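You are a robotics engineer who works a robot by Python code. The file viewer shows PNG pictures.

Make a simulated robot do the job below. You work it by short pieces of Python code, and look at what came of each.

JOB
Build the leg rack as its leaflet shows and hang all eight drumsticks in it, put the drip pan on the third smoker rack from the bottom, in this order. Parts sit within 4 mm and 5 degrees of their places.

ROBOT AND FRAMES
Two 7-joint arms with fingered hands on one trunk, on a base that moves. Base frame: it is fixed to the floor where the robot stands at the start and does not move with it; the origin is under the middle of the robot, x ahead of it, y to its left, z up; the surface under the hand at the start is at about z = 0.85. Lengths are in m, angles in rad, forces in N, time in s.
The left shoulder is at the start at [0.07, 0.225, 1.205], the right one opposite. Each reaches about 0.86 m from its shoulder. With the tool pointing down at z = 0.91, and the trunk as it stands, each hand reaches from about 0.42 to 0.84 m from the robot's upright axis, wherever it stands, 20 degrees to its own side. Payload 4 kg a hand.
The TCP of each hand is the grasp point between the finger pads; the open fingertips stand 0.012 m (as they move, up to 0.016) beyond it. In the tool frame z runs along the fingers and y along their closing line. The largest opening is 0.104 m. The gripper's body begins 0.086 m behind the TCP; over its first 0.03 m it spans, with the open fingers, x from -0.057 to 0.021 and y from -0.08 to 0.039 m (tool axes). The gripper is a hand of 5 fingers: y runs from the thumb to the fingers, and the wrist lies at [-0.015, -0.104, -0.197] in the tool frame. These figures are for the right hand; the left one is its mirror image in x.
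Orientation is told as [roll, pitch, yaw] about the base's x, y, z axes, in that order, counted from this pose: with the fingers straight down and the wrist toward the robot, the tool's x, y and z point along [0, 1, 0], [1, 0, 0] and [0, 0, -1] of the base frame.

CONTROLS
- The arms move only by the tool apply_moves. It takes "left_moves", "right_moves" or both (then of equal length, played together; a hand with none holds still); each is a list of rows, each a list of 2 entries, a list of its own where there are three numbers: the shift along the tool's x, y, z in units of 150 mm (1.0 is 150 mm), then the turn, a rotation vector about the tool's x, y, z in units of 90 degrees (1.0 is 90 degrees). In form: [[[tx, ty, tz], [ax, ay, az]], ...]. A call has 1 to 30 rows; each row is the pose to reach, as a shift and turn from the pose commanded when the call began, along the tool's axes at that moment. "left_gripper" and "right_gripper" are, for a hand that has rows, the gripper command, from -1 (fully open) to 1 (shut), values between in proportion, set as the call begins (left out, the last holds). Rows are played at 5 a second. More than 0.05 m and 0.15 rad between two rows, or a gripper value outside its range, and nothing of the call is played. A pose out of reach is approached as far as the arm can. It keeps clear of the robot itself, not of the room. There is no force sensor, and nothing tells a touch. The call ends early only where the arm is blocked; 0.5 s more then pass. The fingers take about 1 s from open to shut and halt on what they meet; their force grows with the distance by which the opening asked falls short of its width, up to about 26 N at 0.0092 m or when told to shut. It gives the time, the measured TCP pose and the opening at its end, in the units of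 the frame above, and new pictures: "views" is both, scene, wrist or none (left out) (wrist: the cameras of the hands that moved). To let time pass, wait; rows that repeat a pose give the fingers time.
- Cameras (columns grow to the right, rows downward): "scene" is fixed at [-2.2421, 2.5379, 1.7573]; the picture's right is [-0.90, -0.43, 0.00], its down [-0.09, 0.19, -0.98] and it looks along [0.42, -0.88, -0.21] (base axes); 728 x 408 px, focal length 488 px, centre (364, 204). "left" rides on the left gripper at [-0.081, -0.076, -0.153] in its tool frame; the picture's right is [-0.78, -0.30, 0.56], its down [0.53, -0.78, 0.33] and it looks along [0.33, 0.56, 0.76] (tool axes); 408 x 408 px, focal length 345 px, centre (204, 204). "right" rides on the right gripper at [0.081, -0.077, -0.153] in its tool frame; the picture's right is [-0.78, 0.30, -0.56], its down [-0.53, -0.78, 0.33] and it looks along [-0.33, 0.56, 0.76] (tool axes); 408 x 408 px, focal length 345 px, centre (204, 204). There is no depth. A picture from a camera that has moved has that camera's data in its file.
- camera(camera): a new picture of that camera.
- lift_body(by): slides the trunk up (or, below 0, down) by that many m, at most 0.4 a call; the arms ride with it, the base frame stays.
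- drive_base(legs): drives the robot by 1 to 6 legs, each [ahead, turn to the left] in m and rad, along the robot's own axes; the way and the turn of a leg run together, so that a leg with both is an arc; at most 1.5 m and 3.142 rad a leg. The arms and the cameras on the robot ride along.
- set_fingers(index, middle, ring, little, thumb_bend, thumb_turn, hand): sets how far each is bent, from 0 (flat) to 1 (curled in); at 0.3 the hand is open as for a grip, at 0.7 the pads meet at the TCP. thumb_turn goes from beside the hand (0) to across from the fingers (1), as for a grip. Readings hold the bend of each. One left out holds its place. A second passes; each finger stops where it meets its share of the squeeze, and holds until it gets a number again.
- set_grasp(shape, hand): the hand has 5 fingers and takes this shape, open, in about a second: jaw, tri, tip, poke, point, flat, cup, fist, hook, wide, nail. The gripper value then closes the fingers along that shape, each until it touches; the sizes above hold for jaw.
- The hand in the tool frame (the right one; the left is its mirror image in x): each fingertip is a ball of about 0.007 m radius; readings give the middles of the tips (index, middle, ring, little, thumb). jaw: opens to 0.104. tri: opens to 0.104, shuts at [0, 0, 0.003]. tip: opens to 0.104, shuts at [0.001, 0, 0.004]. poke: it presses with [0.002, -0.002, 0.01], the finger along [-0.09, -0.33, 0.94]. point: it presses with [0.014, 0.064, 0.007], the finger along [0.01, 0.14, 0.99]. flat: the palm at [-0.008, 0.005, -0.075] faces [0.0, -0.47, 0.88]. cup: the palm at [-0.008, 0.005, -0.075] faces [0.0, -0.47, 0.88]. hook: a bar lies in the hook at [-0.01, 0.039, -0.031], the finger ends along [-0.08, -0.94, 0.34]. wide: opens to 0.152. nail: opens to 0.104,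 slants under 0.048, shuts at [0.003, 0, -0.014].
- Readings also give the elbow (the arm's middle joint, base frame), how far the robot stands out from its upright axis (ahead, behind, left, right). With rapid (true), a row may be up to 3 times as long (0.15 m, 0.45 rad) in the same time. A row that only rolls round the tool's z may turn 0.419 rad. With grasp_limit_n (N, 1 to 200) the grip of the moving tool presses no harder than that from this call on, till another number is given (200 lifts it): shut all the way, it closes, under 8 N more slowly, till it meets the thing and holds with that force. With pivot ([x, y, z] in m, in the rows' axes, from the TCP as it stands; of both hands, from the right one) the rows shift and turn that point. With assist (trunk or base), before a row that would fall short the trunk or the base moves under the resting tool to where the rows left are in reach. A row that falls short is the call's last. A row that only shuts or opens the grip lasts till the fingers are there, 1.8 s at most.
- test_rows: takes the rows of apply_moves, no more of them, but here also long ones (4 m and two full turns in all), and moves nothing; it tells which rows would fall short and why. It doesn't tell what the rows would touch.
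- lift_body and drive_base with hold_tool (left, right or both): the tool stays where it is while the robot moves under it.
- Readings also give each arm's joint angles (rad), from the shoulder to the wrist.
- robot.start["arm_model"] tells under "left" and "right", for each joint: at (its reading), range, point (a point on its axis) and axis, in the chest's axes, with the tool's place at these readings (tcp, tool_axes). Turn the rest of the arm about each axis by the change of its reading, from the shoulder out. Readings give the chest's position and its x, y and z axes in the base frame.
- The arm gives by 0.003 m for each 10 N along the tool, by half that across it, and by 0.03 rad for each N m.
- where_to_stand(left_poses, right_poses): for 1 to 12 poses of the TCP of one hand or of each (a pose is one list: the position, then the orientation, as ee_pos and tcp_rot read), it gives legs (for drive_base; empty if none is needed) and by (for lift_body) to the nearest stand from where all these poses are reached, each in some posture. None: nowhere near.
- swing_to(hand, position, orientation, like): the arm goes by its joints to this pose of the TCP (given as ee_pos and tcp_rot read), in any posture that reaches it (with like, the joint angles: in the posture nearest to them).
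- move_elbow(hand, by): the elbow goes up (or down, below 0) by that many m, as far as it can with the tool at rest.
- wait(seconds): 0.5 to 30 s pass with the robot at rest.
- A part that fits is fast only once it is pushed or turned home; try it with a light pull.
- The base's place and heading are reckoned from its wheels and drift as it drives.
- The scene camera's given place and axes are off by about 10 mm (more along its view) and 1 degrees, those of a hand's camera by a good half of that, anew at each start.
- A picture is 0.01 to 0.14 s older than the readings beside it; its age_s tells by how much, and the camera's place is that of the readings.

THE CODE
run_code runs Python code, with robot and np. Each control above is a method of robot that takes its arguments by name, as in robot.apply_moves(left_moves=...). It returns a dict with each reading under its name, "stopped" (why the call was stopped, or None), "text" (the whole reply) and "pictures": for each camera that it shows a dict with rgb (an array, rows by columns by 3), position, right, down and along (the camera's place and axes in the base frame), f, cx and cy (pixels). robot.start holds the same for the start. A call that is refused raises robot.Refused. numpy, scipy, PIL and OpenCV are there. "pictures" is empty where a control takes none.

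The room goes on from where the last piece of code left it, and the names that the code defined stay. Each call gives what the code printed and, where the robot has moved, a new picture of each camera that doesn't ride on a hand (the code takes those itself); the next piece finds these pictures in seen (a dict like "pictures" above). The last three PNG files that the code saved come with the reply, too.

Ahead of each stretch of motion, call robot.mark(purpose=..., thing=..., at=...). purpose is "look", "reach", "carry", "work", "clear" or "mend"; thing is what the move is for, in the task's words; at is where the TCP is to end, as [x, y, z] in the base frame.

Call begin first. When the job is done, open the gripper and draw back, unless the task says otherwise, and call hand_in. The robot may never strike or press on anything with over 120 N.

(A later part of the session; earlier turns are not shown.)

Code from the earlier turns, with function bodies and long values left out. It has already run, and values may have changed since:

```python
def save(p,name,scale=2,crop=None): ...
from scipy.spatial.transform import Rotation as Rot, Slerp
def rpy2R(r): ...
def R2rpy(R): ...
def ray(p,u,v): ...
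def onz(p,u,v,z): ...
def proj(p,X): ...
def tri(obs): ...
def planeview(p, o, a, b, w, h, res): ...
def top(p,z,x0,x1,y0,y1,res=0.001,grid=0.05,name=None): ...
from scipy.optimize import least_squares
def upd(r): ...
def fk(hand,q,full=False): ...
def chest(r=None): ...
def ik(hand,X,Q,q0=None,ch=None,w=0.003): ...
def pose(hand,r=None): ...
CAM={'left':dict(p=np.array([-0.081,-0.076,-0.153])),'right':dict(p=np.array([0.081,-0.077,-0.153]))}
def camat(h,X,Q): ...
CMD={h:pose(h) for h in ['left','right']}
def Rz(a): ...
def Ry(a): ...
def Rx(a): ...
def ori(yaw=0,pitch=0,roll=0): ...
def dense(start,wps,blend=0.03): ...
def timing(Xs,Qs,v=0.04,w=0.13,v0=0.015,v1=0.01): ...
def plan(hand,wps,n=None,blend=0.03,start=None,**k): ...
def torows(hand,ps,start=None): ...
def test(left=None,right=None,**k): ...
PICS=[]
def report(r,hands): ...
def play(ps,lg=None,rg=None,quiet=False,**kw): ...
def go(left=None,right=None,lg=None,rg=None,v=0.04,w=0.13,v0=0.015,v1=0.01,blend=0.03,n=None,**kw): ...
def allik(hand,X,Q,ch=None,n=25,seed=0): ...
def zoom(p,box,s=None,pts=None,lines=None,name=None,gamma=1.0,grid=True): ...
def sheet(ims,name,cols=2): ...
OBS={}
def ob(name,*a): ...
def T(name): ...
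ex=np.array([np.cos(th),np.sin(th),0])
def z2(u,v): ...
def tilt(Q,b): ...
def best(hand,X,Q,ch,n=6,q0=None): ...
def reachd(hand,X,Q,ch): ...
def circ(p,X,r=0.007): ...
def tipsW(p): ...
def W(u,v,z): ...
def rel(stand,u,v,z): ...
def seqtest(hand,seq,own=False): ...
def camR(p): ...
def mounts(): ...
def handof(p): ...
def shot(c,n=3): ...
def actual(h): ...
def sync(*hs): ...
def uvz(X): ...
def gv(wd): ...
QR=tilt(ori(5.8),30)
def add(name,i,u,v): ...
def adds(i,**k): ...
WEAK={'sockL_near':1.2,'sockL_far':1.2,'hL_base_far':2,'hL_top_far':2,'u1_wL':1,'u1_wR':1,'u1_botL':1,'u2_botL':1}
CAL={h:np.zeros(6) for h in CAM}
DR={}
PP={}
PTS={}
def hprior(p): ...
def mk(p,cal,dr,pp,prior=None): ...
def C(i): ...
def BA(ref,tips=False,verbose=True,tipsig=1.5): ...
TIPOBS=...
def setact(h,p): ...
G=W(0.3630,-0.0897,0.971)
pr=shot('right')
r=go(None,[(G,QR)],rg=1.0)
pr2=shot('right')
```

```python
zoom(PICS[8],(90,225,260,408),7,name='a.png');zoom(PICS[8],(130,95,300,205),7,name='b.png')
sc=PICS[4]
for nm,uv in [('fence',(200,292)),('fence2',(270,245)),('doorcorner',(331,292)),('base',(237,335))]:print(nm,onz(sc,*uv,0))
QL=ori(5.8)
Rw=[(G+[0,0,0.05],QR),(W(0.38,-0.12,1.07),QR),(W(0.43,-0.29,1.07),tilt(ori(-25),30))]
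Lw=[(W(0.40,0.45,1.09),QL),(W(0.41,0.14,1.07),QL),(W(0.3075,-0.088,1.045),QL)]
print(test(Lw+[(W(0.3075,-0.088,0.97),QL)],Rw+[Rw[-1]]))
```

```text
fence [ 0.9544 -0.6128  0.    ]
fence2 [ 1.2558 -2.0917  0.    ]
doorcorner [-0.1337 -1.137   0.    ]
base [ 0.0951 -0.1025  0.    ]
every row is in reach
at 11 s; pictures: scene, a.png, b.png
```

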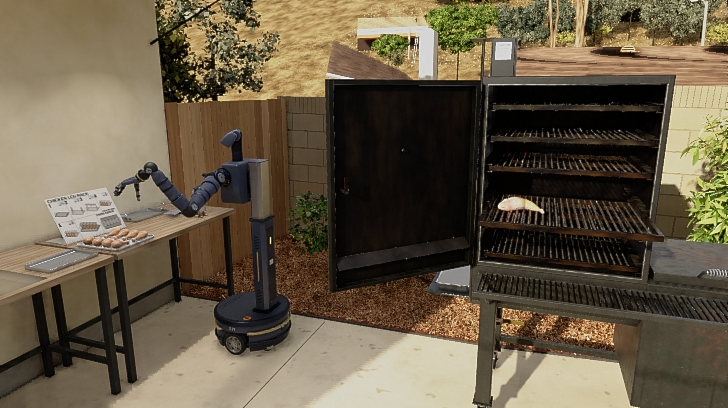

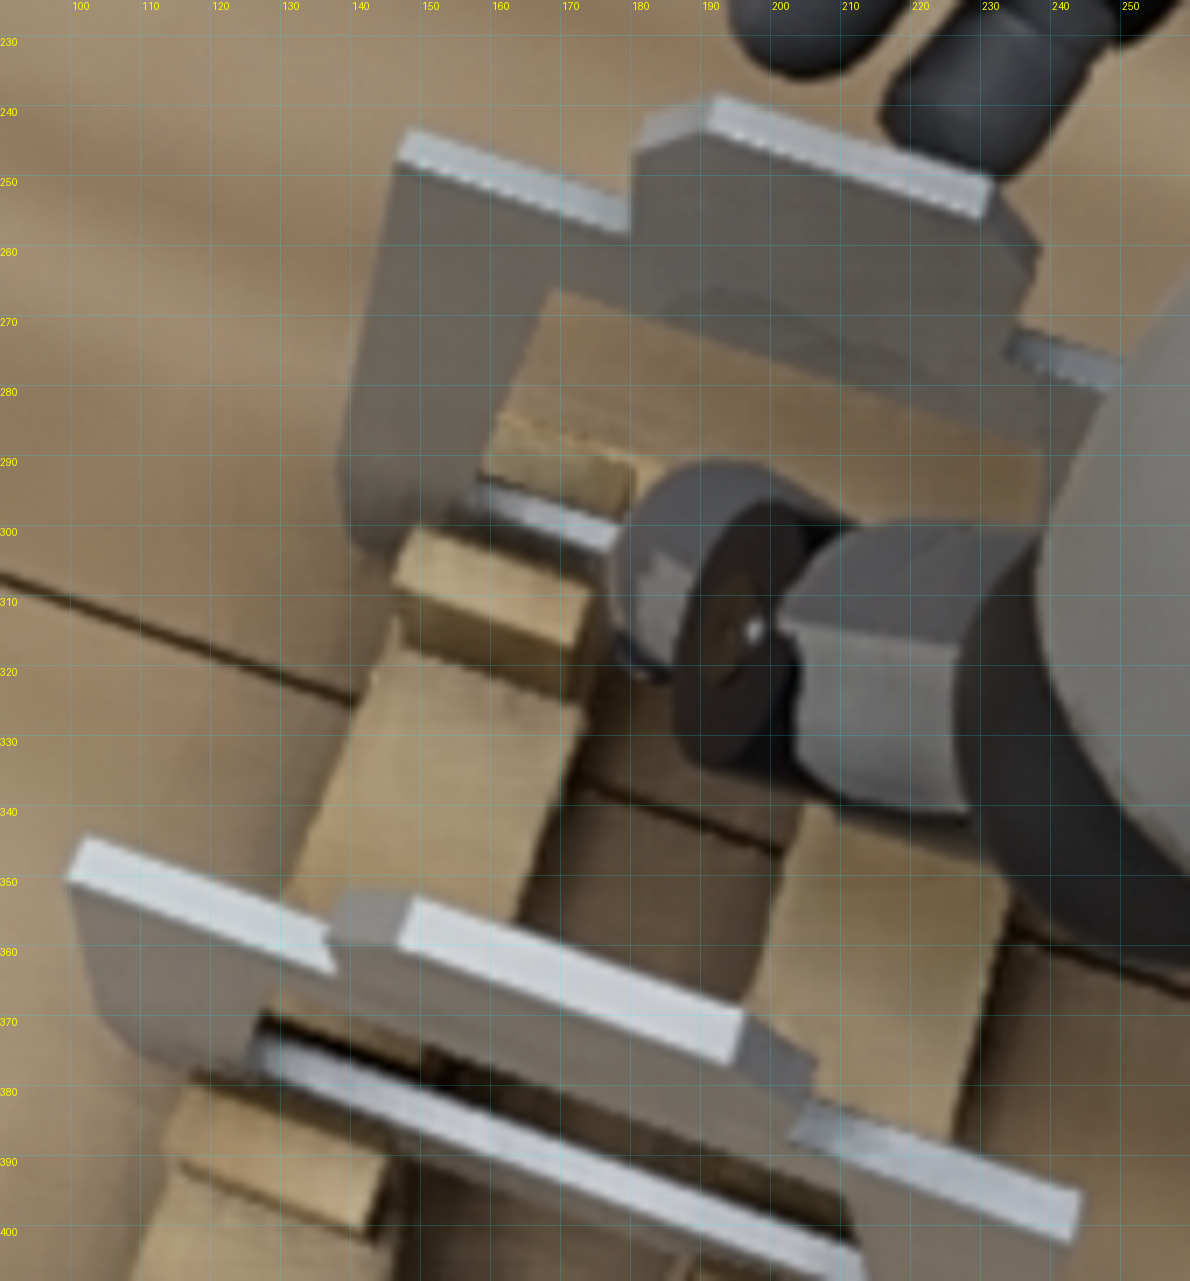

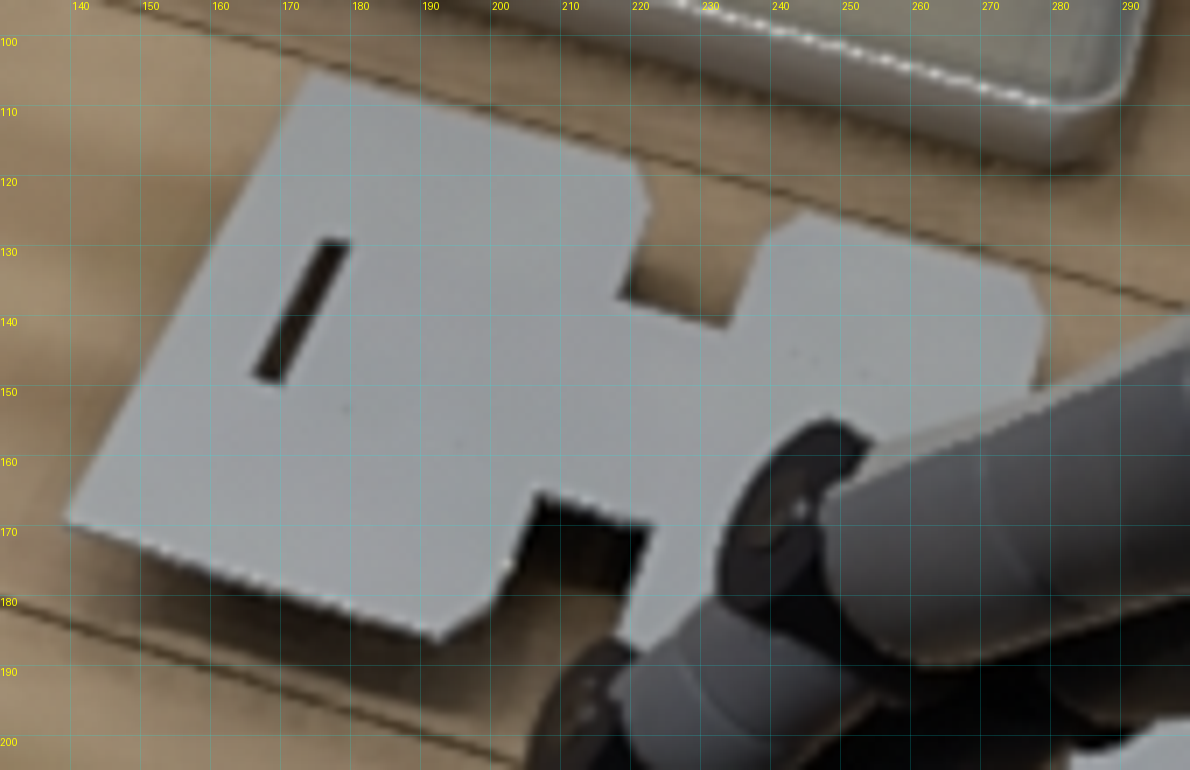

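```python
adds(8,u2_shL=(147.2,245.3),u1_shL=(101.0,347.6),u1_shR=(244.0,398.9),u1_ttL=(147.9,356.3),u1_ttR=(195.6,373.5),u2_ttL=(191.4,240.8),u2_ttR=(231.3,253.5),
     pl_NL=(138.8,169.2),pl_FL=(174.3,104.5),pl_f1a=(217.6,137.6),pl_n1a=(206.6,164.9),pl_n1b=(223.3,170.0),pl_sLf=(178.2,129.0),pl_sLn=(167.7,149.6),pl_f1b=(233.7,142.1))
adds(1,pl_f1b=(153.2,259.3));adds(3,u2_ttL=(165.2,229.0),u2_ttR=(170.3,249.0))
robot.mark(purpose='reach',thing='second upright',at=W(0.3075,-0.088,0.97).tolist())
r=upd(robot.set_grasp(shape='tri',hand='left'))
pR=plan('right',Rw,v=0.03,v0=0.006);pL=plan('left',Lw,v=0.048,blend=0.1)
n=max(len(pR),len(pL));print(len(pR),len(pL))
pR=plan('right',Rw,v=0.03,v0=0.006,n=n-6);pR+= [pR[-1]]*(n-len(pR))
r=play({'left':pL,'right':pR},lg=gv(0.03))
pl=shot('left');pr=shot('right');save(pl,'l.png',2.5);save(pr,'r.png',2.5);print(pl['id'],pr['id'],r['right_fingertips'],r['left_fingertips'])
```

```text
12 23
left t=17.9 [ 0.3122 -0.0577  1.0431] err mm [-2.6 -1.2 -1.9] deg [ 0.4 -0.1  0.3] w 0.0307 q [ 1.65  0.05 -1.52  1.88  1.02 -1.76  1.77] elb [0.24 0.25 1.23]
right t=17.9 [ 0.4585 -0.2442  1.0681] err mm [ 1.4  0.9 -1.9] deg [0.  0.1 0.2] w 0.0001 q [ 1.41  1.28 -1.3   2.04 -2.11  1.1  -1.57] elb [ 0.1  -0.52  1.19]
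10 11 [[0.0055, 0.0056, 0.0041], [-0.0102, 0.0007, 0.0026], [-0.025, -0.0036, -0.065], [-0.0366, -0.0044, -0.0713], [0.0002, 0.0014, 0.0004]] [[-0.008, 0.0221, 0.0036], [0.0088, 0.022, 0.004], [0.0247, -0.007, -0.0545], [0.036, -0.0078, -0.062], [-0.0001, -0.0227, 0.0037]]
at 18 s; pictures: scene, l.png, r.png
```

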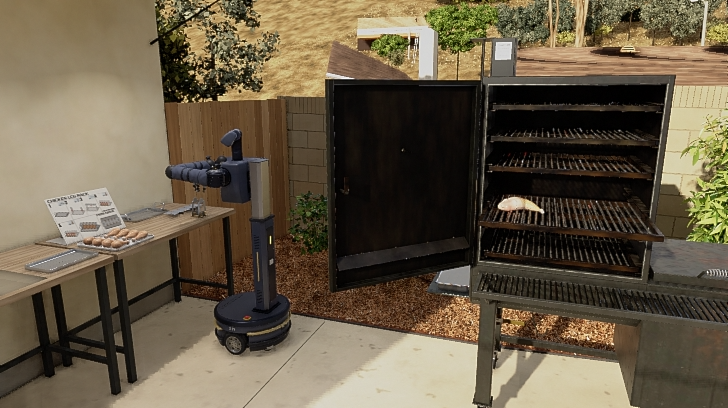

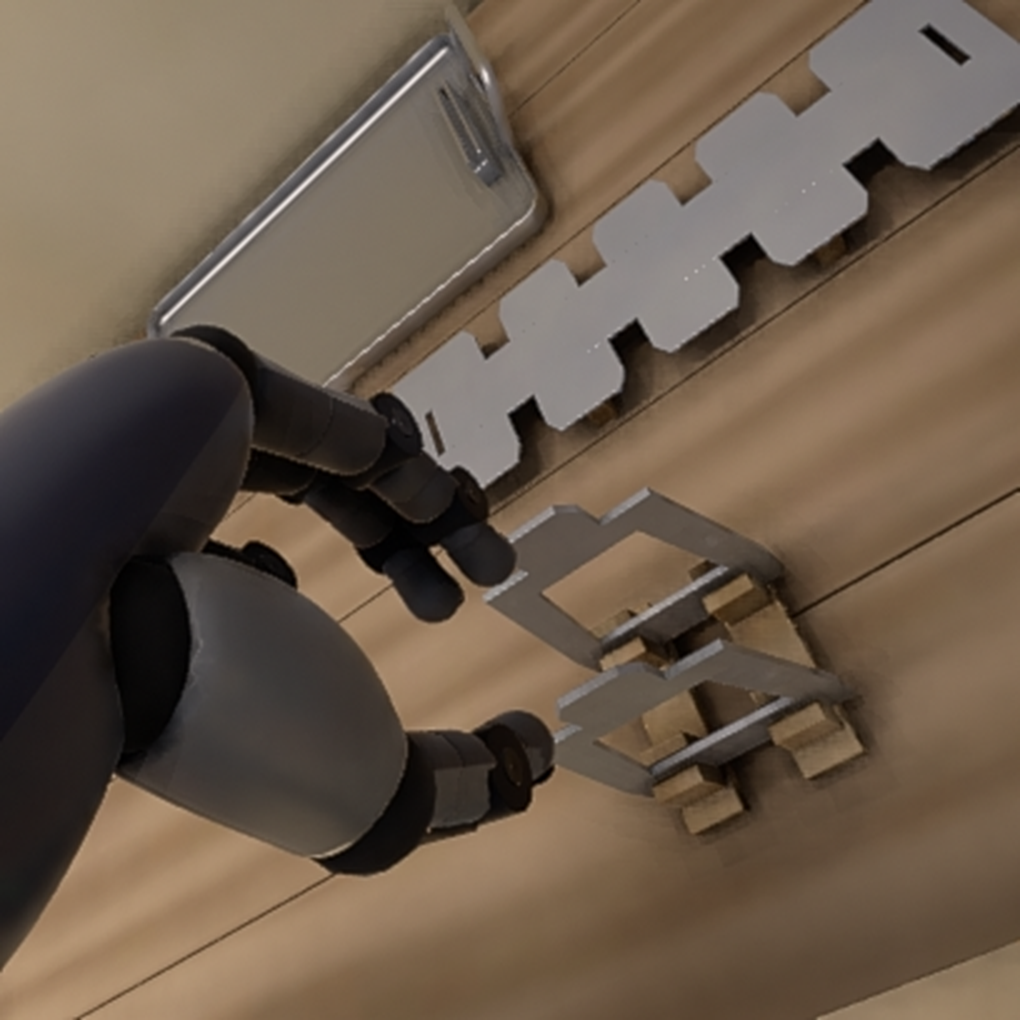

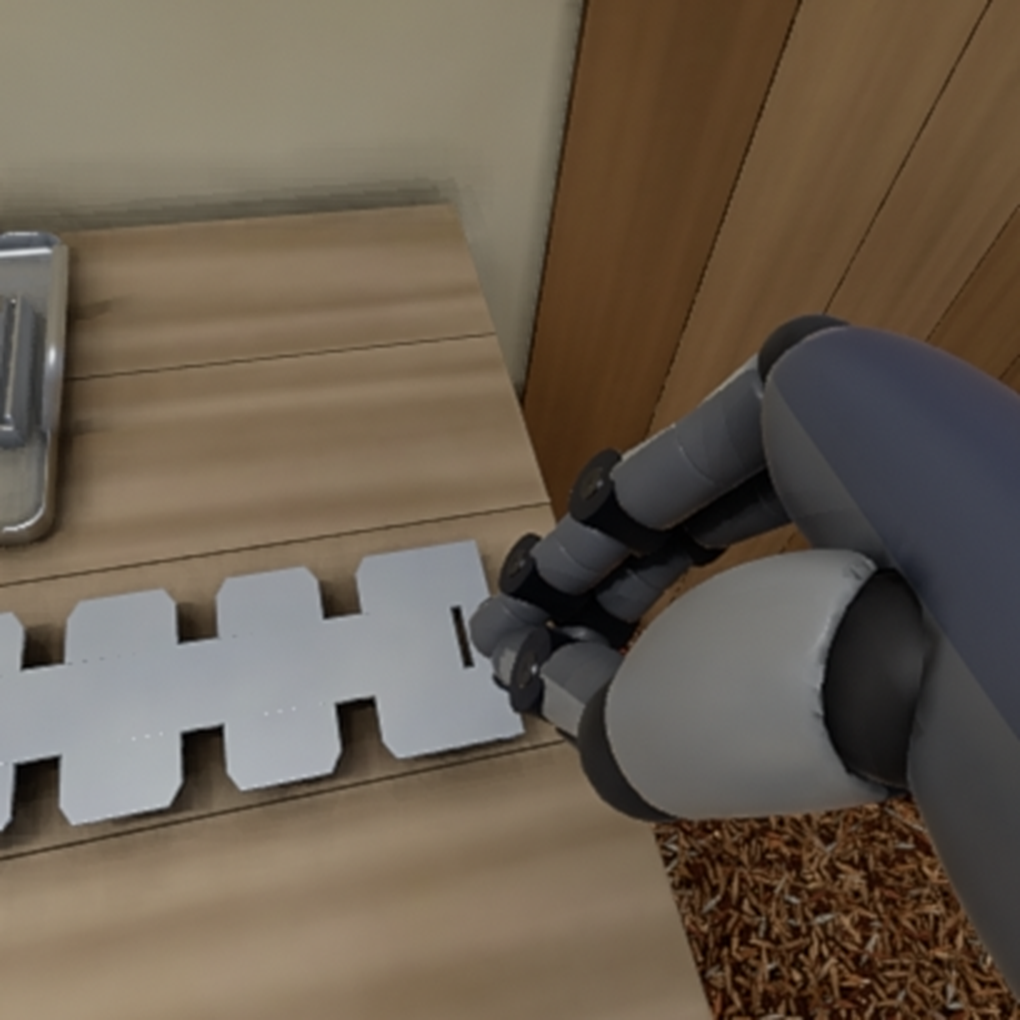

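```python
zoom(PICS[10],(185,185,355,345),8,name='a.png',gamma=0.7,pts=[PTS[n] for n in PTS if n[0] in 'uh'])
zoom(PICS[10],(150,0,408,205),5,name='b.png',gamma=0.7,pts=[PTS[n] for n in PTS if n[0] in 'p'])
zoom(PICS[11],(0,205,220,340),6,name='c.png')
def onplane(c,u,v,o,n):
    d=ray(c,u,v);return c['position']+d*((np.array(o)-c['position'])@n)/(d@n)
c=C(8)
for nm,uv in [('winTL',(169,266)),('shL',(146.3,247.7)),('tabbase',(180,258.3)),('winBL',(157,297.5)),('corner',(138,292)),('bot',(140,302.5))]:
    print(nm,uvz(onplane(c,*uv,W(0.3612,0,0),ex)))
```

```text
winTL [ 0.3612 -0.0657  0.9524]
shL [ 0.3612 -0.0524  0.9668]
tabbase [ 0.3612 -0.0719  0.9674]
winBL [ 0.3612 -0.0569  0.8889]
corner [ 0.3612 -0.0419  0.8866]
bot [ 0.3612 -0.0418  0.8621]
at 18 s; pictures: a.png, b.png, c.png
```

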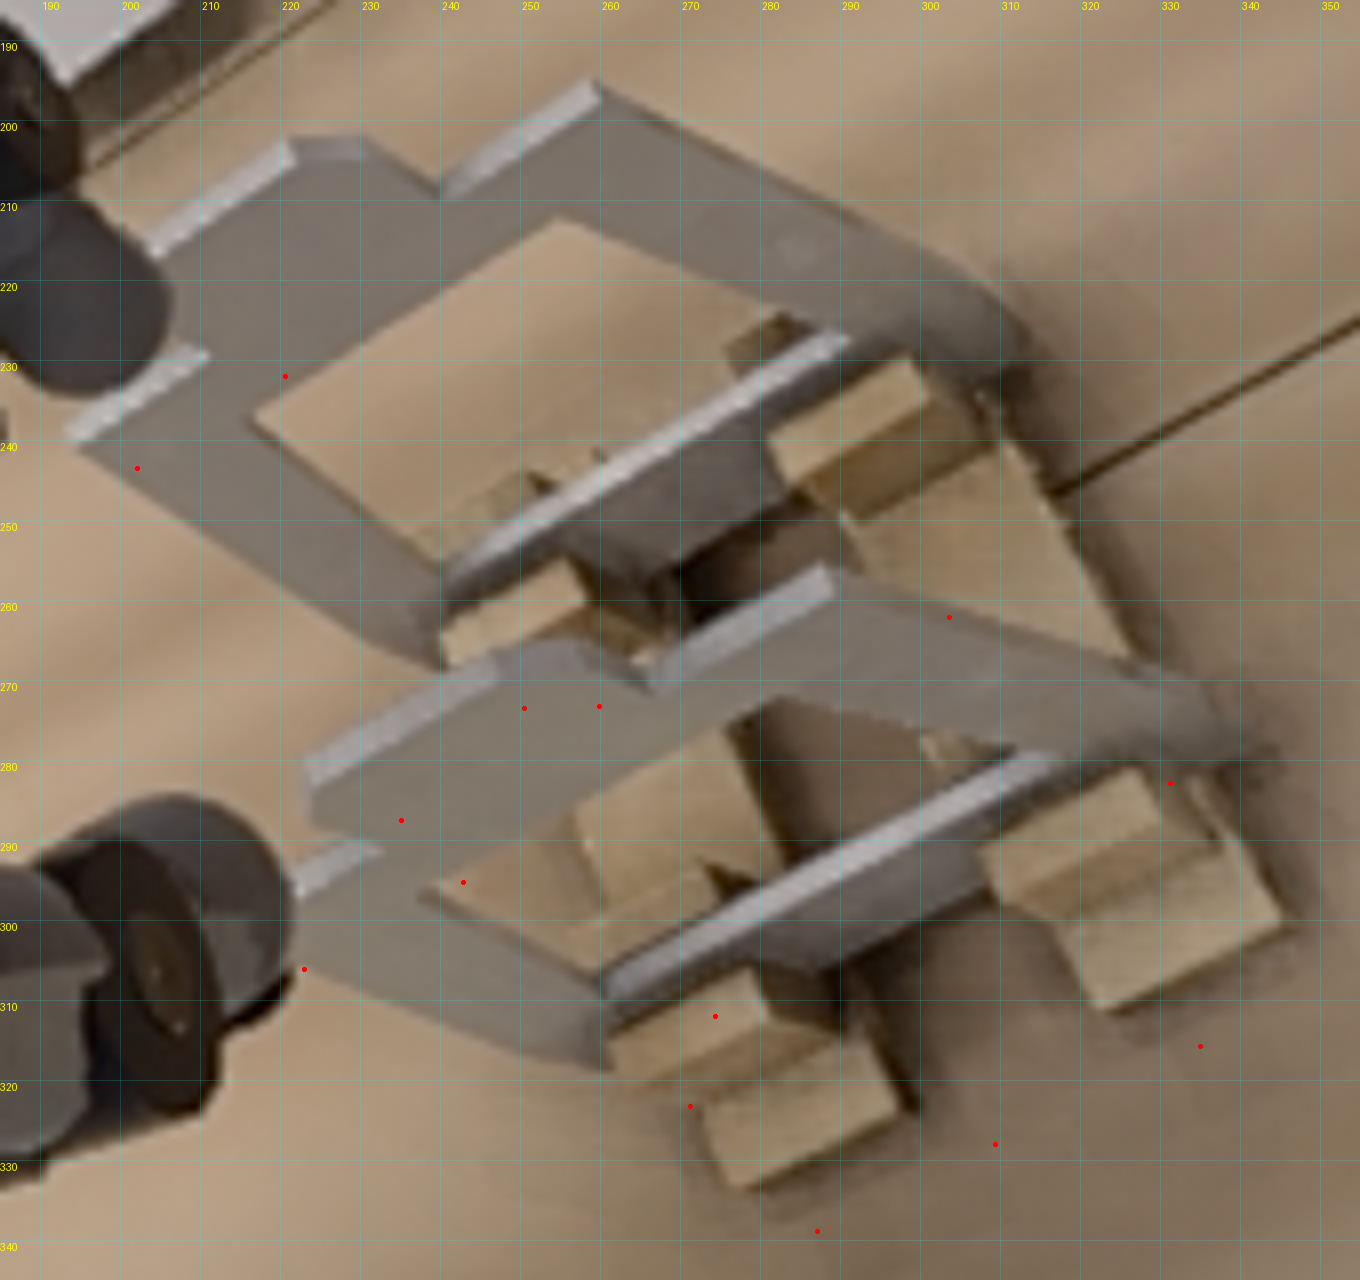

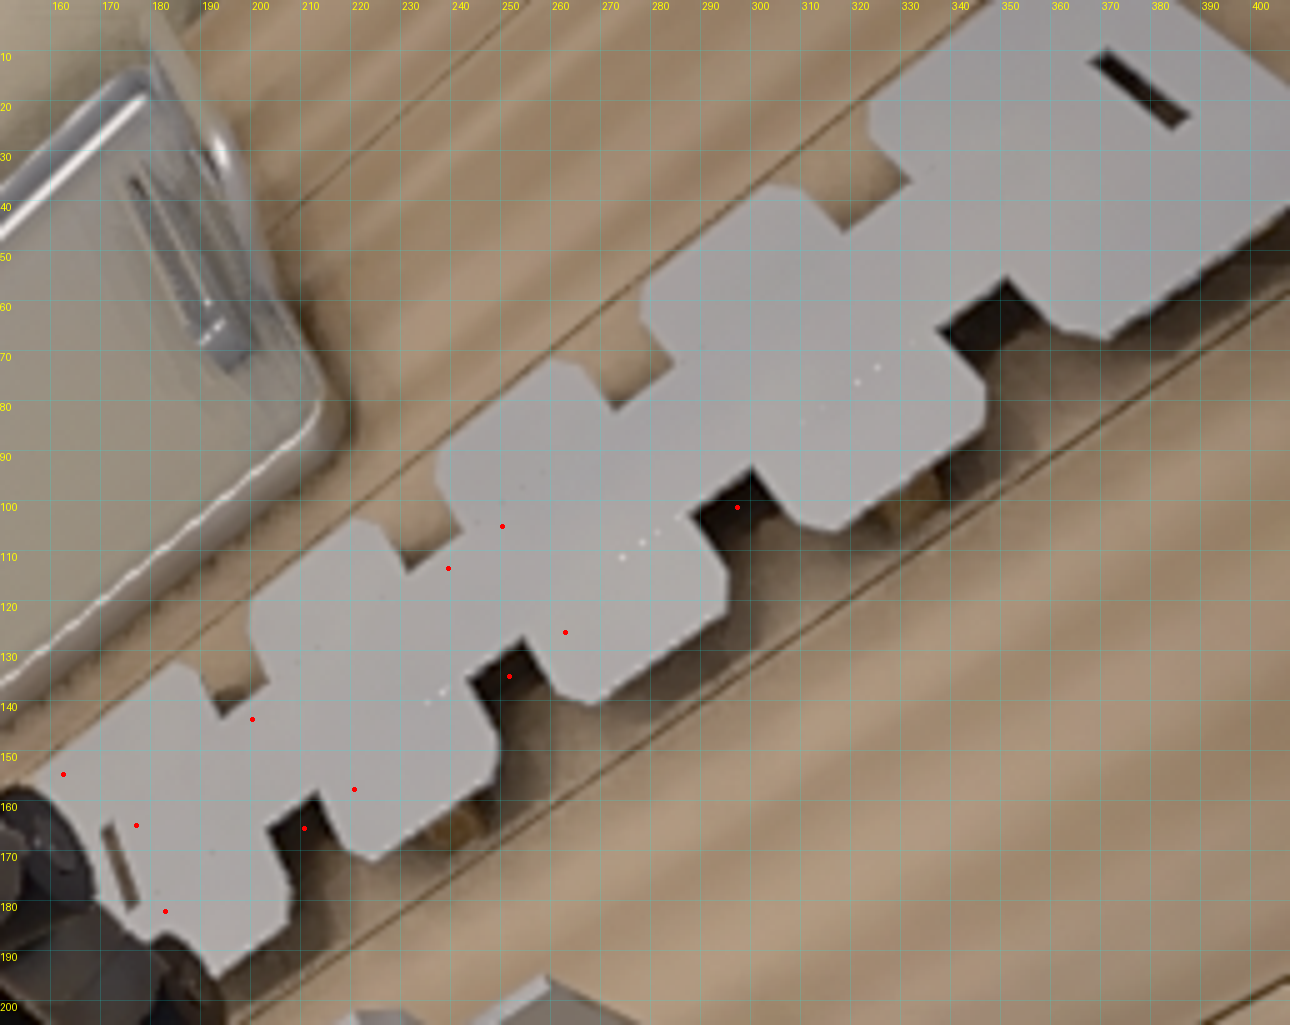

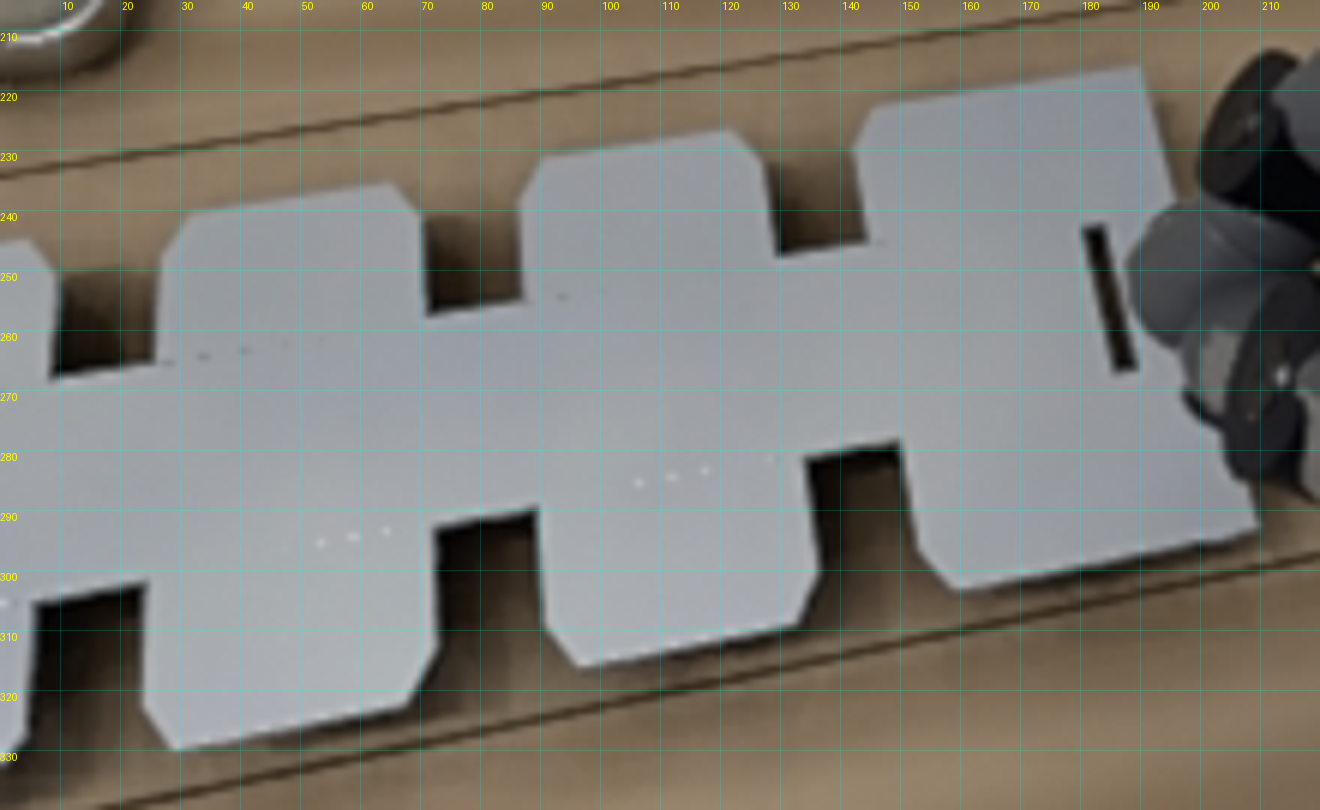

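```python
adds(10,pl_n1a=(203.2,165.5),pl_n1b=(213.7,157.8),pl_n2a=(243.0,135.8),pl_n2b=(254.8,127.0),pl_n3a=(287.7,102.8),pl_n3b=(300.3,93.0),pl_n4a=(337.0,65.8),pl_n4b=(351.3,55.0),
     pl_f1a=(194.1,143.9),pl_f1b=(204.0,136.4),pl_f2a=(231.4,114.6),pl_f2b=(242.6,106.3),pl_f3a=(272.9,82.4),pl_f3b=(285.2,73.0),pl_f4a=(318.7,46.7),pl_f4b=(332.6,36.1),
     pl_sRf=(369.4,10.5),pl_sRn=(386.3,24.5),u1_shR=(288.4,257.2),u1_ttL=(223.7,282.0),u1_ttR=(246.5,268.3),h_a=(277,334.0),h_b=(297.5,323.3),h_c=(322.8,311.5),h_d=(345.3,300.2))
adds(11,pl_n2a=(5.3,305.3),pl_n2b=(24.3,301.6),pl_n3a=(72.0,292.6),pl_n3b=(89.6,289.3),pl_n4a=(133.9,281.1),pl_n4b=(150.0,278.0),
     pl_f2a=(8.0,268.5),pl_f2b=(25.7,265.5),pl_f3a=(70.9,258.0),pl_f3b=(87.3,255.2),pl_f4a=(129.0,248.0),pl_f4b=(144.7,245.4),pl_sRf=(182.1,242.4),pl_sRn=(187.7,267.0),pl_FR=(190.0,215.7),pl_NR=(209.9,293.2))
adds(6,pl_FR=(354.6,365.3),pl_NR=(312,387),pl_sRn=(325.5,368.2),pl_sRf=(338.9,361.8))
adds(1,pl_n3b=(217.3,316.5),pl_f3a=(214.0,286.8),pl_f3b=(222.5,290.8))
TIPOBS+=[(10,0,194.8,223.0)]
BA(1,tips=True,tipsig=2.0)
for n in PTS:
    if n[0] in 'uhp':print(n,uvz(PTS[n]))
c=C(10);print('left actual',uvz(c['X']))
for nm,uv in [('u2 shL',(193.8,239.3)),('u2 shR',(259.5,196.1))]:
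    print(nm,uvz(onz(c,*uv,0.968)))
```

```text
cost 31.59529882424104 n 163
left mm [-5.9 -8.3  0.2] +- [1.2 1.1 1.3] deg [0.23 0.29 0.13] +- [0.17 0.18 0.14]
right mm [-1.  -1.4  4.2] +- [0.8 1.  1.1] deg [-0.05 -0.08  0.1 ] +- [0.1  0.1  0.14]
drift {0: array([ 0.2, -0.2,  0.8])}
  tip 3 right 0 [-0.3  0.5]
  tip 3 right 1 [0.8 0.3]
  tip 3 right 2 [1.6 1.8]
  tip 7 right 0 [ 0.7 -0.6]
  tip 7 right 1 [-0.   1.1]
  tip 2 left 0 [0.8 1.2]
  tip 2 left 1 [0.3 0.7]
  tip 2 left 2 [0.5 1. ]
  tip 10 left 0 [-0.2  0.2]
pl_NL [0.4775 0.0078 0.8749]
pl_FL [0.5775 0.0078 0.8755]
pl_n1a [ 0.5075 -0.0525  0.8748]
pl_n1b [ 0.5077 -0.0697  0.8744]
pl_n2a [ 0.5072 -0.1161  0.8755]
pl_n2b [ 0.5076 -0.1336  0.875 ]
pl_n3a [ 0.5073 -0.1801  0.8752]
pl_f2a [ 0.5477 -0.1161  0.876 ]
pl_f2b [ 0.5479 -0.1334  0.8753]
hL_base_far [0.7766 0.2152 0.8683]
u1_shL [ 0.3079 -0.0535  0.9677]
u1_shR [ 0.308  -0.1212  0.9681]
u1_tbL [ 0.3074 -0.0722  0.9698]
u1_ttL [ 0.308  -0.0772  0.9879]
u1_ttR [ 0.3078 -0.0974  0.9893]
u1_wL [ 0.3084 -0.0596  0.8882]
u1_wR [ 0.3078 -0.1176  0.891 ]
u2_shL [ 0.3629 -0.0533  0.9675]
u2_tbL [ 0.3628 -0.0725  0.9672]
u1_botL [ 0.3069 -0.0428  0.8626]
u2_botL [ 0.362  -0.0423  0.862 ]
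h_a [ 0.2885 -0.0507  0.8594]
h_b [ 0.2888 -0.0744  0.8603]
h_c [ 0.289  -0.1006  0.8583]
h_d [ 0.2886 -0.1242  0.8615]
hL_top_far [0.7715 0.2334 0.913 ]
pl_f1a [ 0.5481 -0.0523  0.875 ]
pl_sLf [ 0.5436 -0.0091  0.8751]
pl_sLn [ 0.5119 -0.0091  0.8751]
u2_ttL [ 0.3632 -0.0772  0.9879]
u2_ttR [ 0.3621 -0.0975  0.9903]
pl_f1b [ 0.5481 -0.0699  0.8751]
pl_n3b [ 0.5078 -0.1975  0.8748]
pl_n4a [ 0.5079 -0.2439  0.8745]
pl_n4b [ 0.5081 -0.2613  0.8745]
pl_f3a [ 0.5478 -0.1799  0.8757]
pl_f3b [ 0.548  -0.1974  0.8753]
pl_f4a [ 0.548  -0.2433  0.8755]
pl_f4b [ 0.5481 -0.2613  0.8752]
pl_sRf [ 0.544  -0.3042  0.8753]
pl_sRn [ 0.5127 -0.3043  0.8749]
pl_FR [ 0.5777 -0.321   0.8761]
pl_NR [ 0.478  -0.3217  0.8755]
left actual [ 0.3053 -0.0892  1.0428]
u2 shL [ 0.3631 -0.0551  0.968 ]
u2 shR [ 0.3631 -0.1225  0.968 ]
at 18 s; pictures: none, as the robot has not moved
```

```python
setact('left',10)
GL=W(0.3090,-0.0874,0.965)
robot.mark(purpose='reach',thing='upright',at=GL.tolist())
r=go([(GL+[0,0,0.045],QL),(GL,QL)],v=0.025,blend=0.01)
p1=shot('left');print(p1['id'],uvz(C(p1)['X']))
zoom(p1,(140,190,380,370),6,name='a.png',gamma=0.7,pts=[PTS[n] for n in PTS if n[0] in 'uh'])
```

```text
left t=19.3 [ 0.3169 -0.0546  0.9634] err mm [ 0.6  1.1 -1.6] deg [ 0.3 -0.1  0.3] w 0.0307 q [ 1.53  0.06 -1.67  1.88  0.88 -1.66  1.82] elb [0.24 0.26 1.19]
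12 [ 0.3101 -0.0863  0.9635]
at 19 s; pictures: scene, a.png
```

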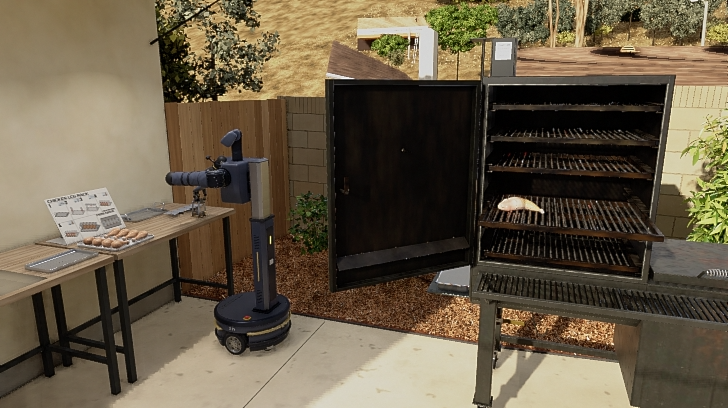

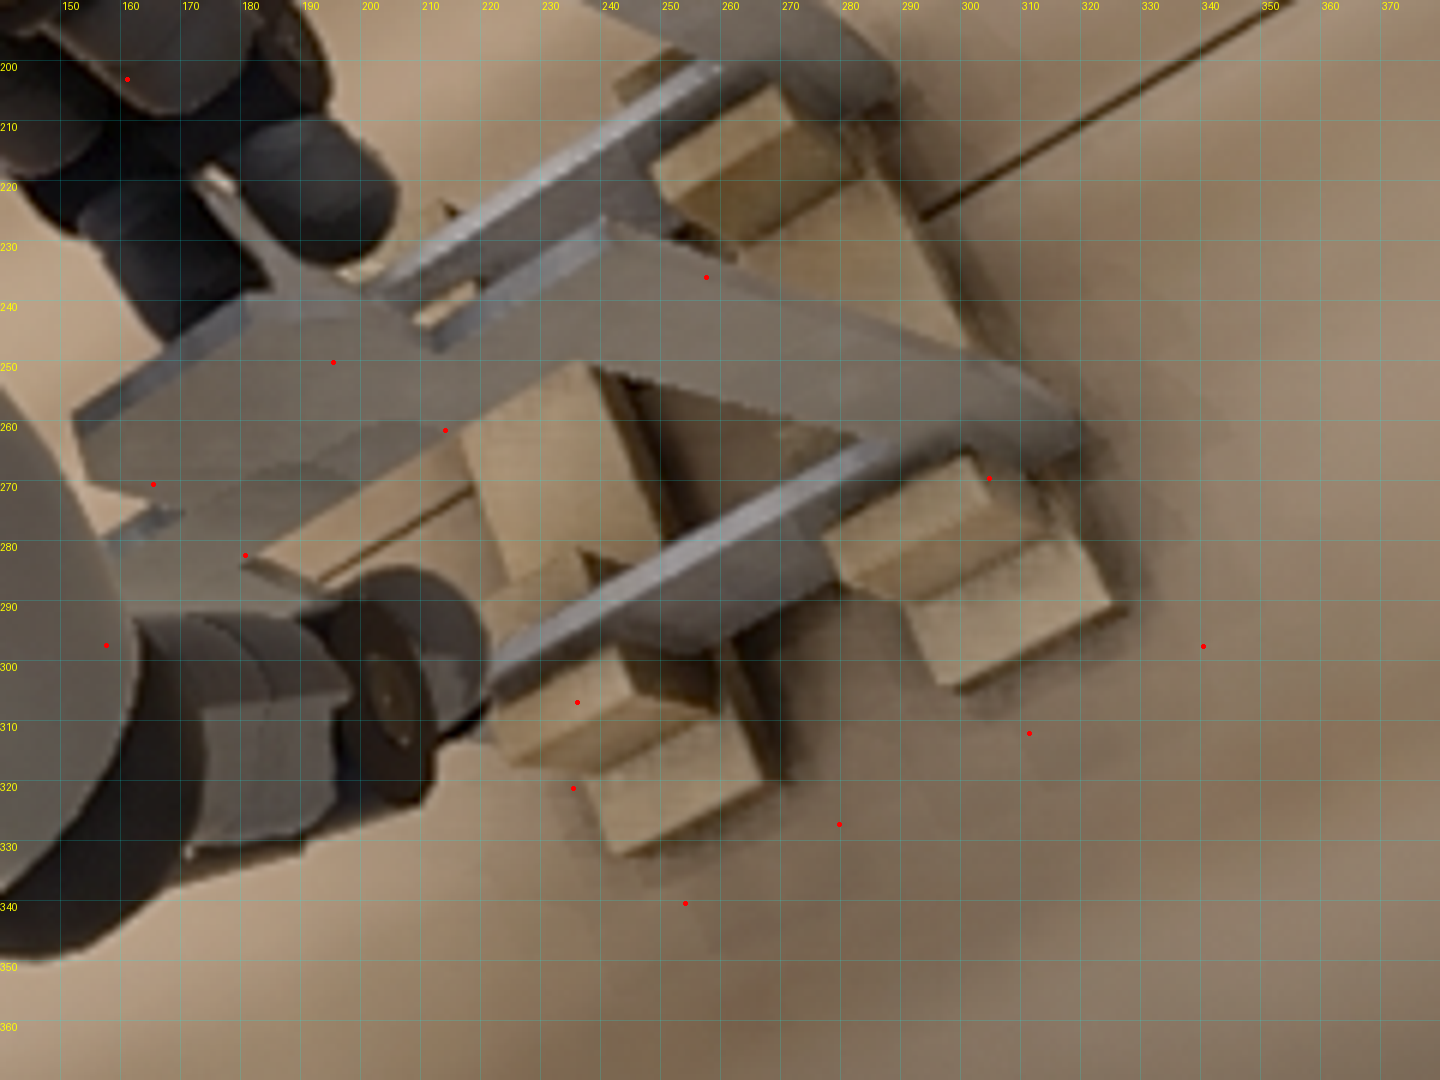

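```python
adds(12,u1_ttL=(153.2,261.3),u1_ttR=(182.0,240.7),u1_shR=(240.2,227.5),h_a=(243.5,332.6),h_b=(267.3,319.8),h_c=(297.8,304.3),h_d=(325.5,290.3))
BA(1,tips=True,tipsig=2.0,verbose=False);c=C(12);print(uvz(c['X']),uvz(PTS['u1_shR']),uvz(PTS['u1_ttL']),CAL)
r=go([CMD['left']],lg=1.0,grasp_limit_n=18);print(r['left_fingertips'],r['left_bend'])
p2=shot('left')
sheet([zoom(p1,(140,200,300,330),6,gamma=0.7),zoom(p2,(140,200,300,330),6,gamma=0.7)],'a.png')
```

```text
[ 0.3097 -0.0858  0.964 ] [ 0.3084 -0.1212  0.9679] [ 0.3085 -0.0772  0.9868] {'left': array([-0.0057, -0.0086,  0.0005,  0.0048,  0.0049,  0.0023]), 'right': array([-0.0011, -0.001 ,  0.0045, -0.0011, -0.0013,  0.0021])}
left t=21.4 [ 0.3168 -0.0545  0.963 ] err mm [ 0.5  1.2 -2. ] deg [ 0.3 -0.1  0.2] w 0.0006 q [ 1.53  0.06 -1.67  1.88  0.88 -1.66  1.82] elb [0.24 0.26 1.19]
[[-0.0079, 0.0054, 0.0031], [0.0079, 0.0047, 0.0041], [0.0254, -0.0074, -0.0603], [0.0359, -0.0076, -0.0669], [0.0003, -0.0064, 0.0019]] [0.71, 0.7, 0.98, 1.0, 0.69, 1.0]
at 21 s; pictures: scene, a.png
```

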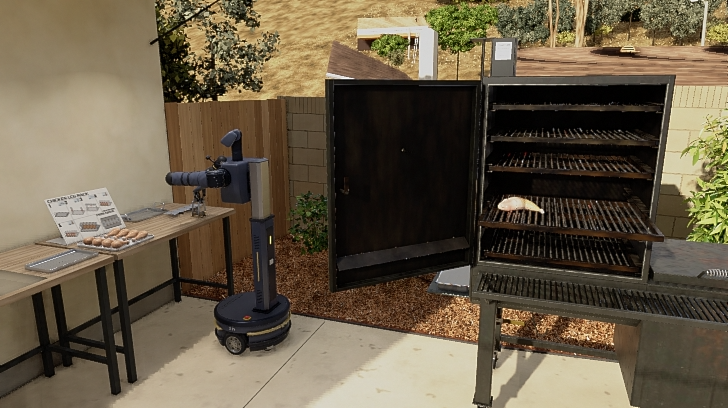

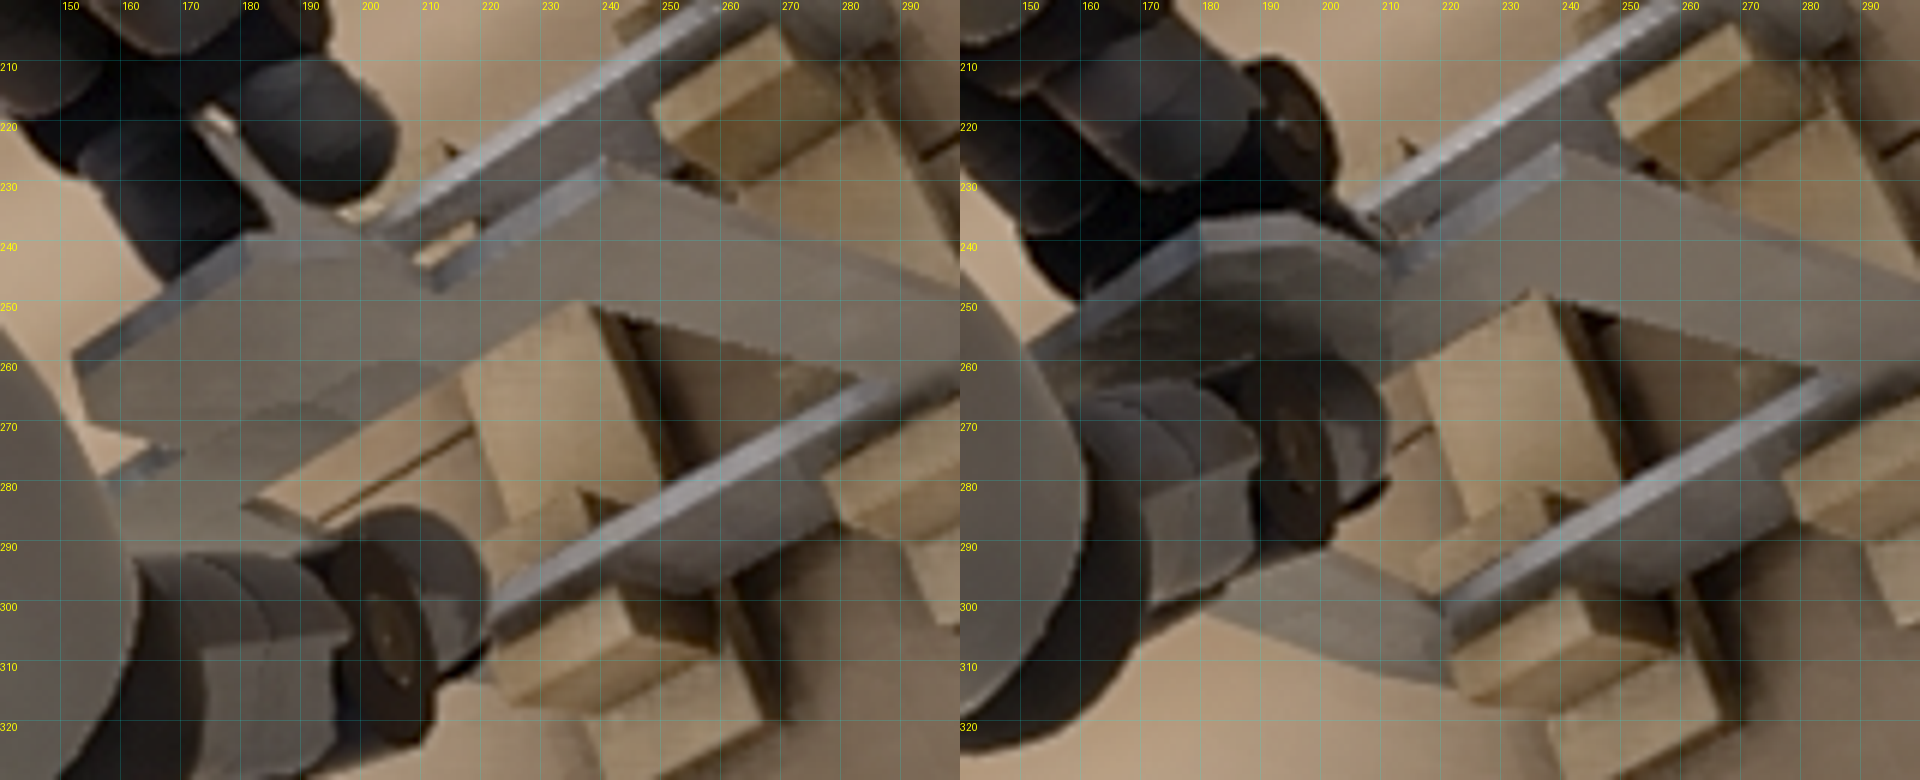

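```python
robot.mark(purpose='carry',thing='upright',at=W(0.7455,0.205,0.97).tolist())
X,Q=CMD['left']
r=go([(X+W(-0.0007,0,0.010),Q)],v=0.003,v0=0.003,v1=0.003);print(r['left_fingertips'],r['left_bend'])
p3=shot('left')
sheet([zoom(p2,(140,200,340,340),5,gamma=0.7),zoom(p3,(140,200,340,340),5,gamma=0.7)],'a.png')
```

```text
left t=22.8 [ 0.3167 -0.0524  0.9755] err mm [1.1 3.4 0.5] deg [ 0.3 -0.1  0.2] w 0.0006 q [ 1.54  0.06 -1.66  1.89  0.88 -1.66  1.82] elb [0.24 0.26 1.2 ]
[[-0.0079, 0.0054, 0.0031], [0.0087, 0.0053, 0.0047], [0.025, -0.0052, -0.0646], [0.0368, -0.0061, -0.0696], [0.0003, -0.0064, 0.0019]] [0.71, 0.7, 1.0, 1.0, 0.69, 1.0]
at 23 s; pictures: scene, a.png
```

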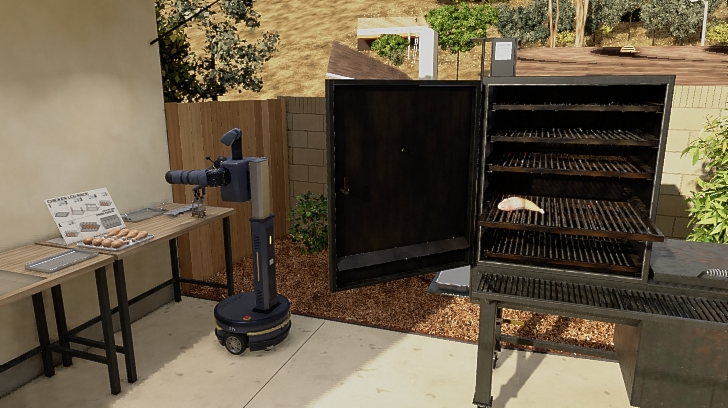

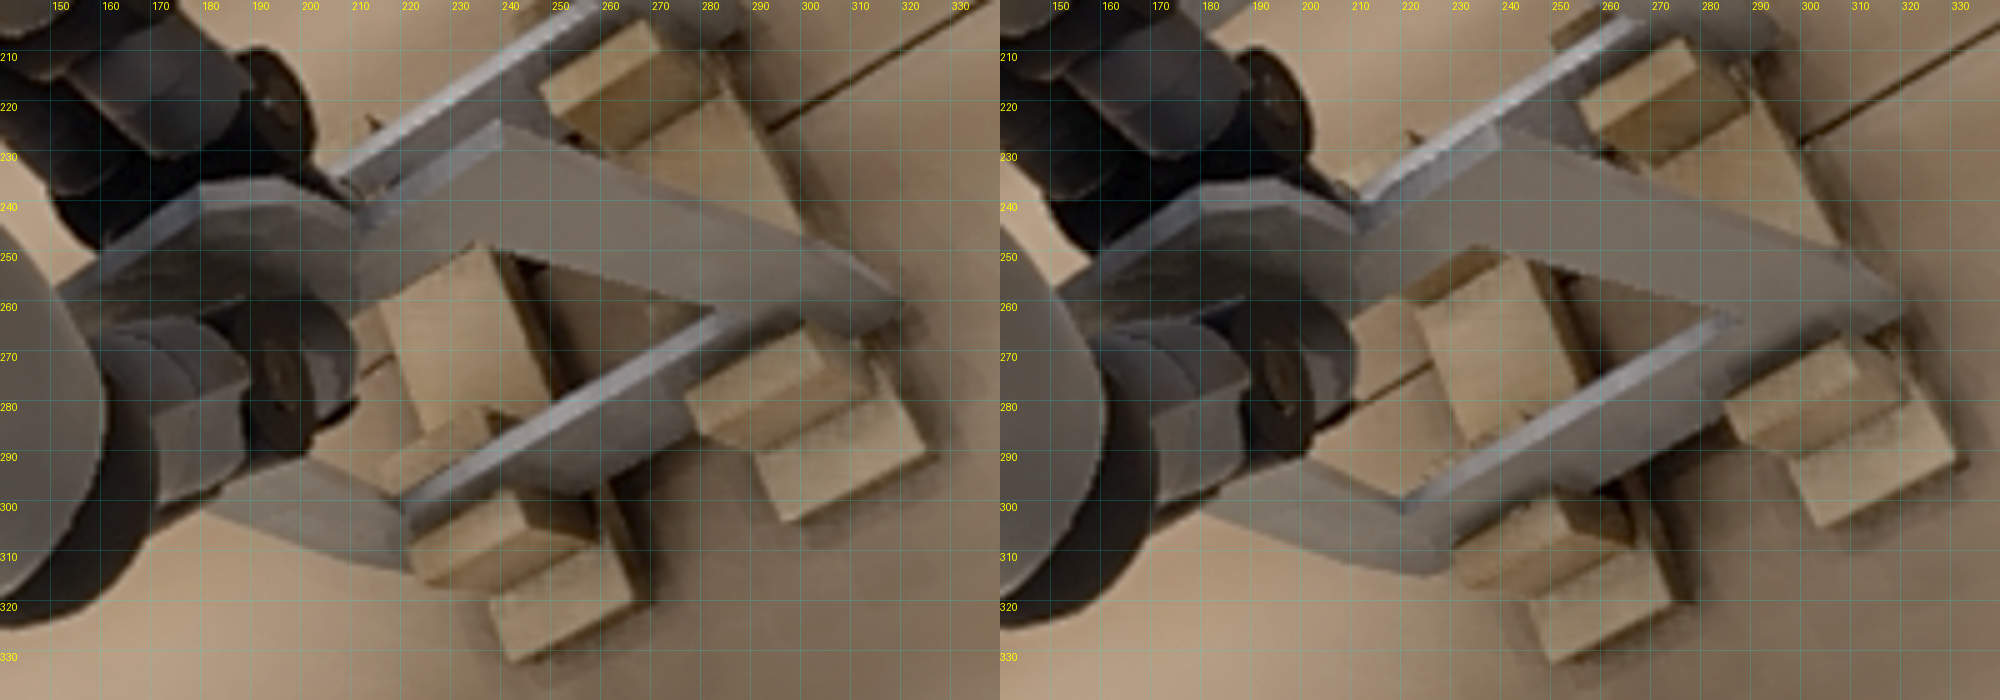

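```python
X,Q=CMD['left']
QLs=ori(5.8-90)
Lw=[(X+[0,0,0.06],QL),(W(0.36,0.02,1.07),ori(-15)),(W(0.51,0.205,1.05),QLs)]
setact('right',11)
G=W(0.3640,-0.0905,0.967)
Rw=[(W(0.39,-0.16,1.07),QR),(G+[0,0,0.065],QR)]
pL=plan('left',Lw,v=0.035,v0=0.004,blend=0.024);n=len(pL)
pR=plan('right',Rw,v=0.035,blend=0.05,n=n-6);pR=[CMD['right']]*(n-len(pR))+pR
print(n,robot.test_rows(left_moves=torows('left',pL),right_moves=torows('right',pR))['text'][:200])
robot.mark(purpose='mend',thing='far upright that slipped from the pinch',at=G.tolist())
r=play({'left':pL,'right':pR},rg=gv(0.03))
pl=shot('left');pr=shot('right');save(pl,'l.png',2.5);zoom(C(pr),(110,250,260,400),7,name='r.png',pts=[PTS[n] for n in PTS if n[:2] in ('u2','h_')]);print(pl['id'],pr['id'],r['right_fingertips'],r['left_fingertips'])
print(uvz(C(pr)['X']))
```

```text
17 every row is in reach
left fingertips at the last pose, as now bent (base frame): [[0.48, 0.251, 1.048], [0.497, 0.253, 1.047], [0.511, 0.265, 1.116], [0.523, 0.267, 1.121], [0.486, 0.264, 1.049]]
rig
left t=26.8 [0.4859 0.2567 1.0514] err mm [-0.8  1.2  1.4] deg [0.2 0.1 0.3] w 0.0001 q [ 1.5   0.52 -1.25  0.86  1.94 -1.53 -1.22] elb [0.19 0.4  1.2 ]
right t=26.8 [ 0.3709 -0.0533  1.0331] err mm [-0.4 -0.   1.1] deg [ 0.   0.2 -0. ] w 0.0308 q [ 1.29  0.98 -1.31  2.2  -2.18  1.03 -1.65] elb [ 0.18 -0.46  1.16]
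15 16 [[0.008, 0.0221, 0.0031], [-0.0087, 0.0217, 0.0025], [-0.0248, -0.0068, -0.0551], [-0.0361, -0.0078, -0.062], [0.0, -0.0235, 0.0026]] [[-0.0079, 0.0063, 0.0032], [0.0074, 0.0051, 0.003], [0.025, -0.0039, -0.0649], [0.0368, -0.0061, -0.0696], [0.0003, -0.0064, 0.0019]]
[ 0.3635 -0.0904  1.0327]
at 27 s; pictures: scene, l.png, r.png
```

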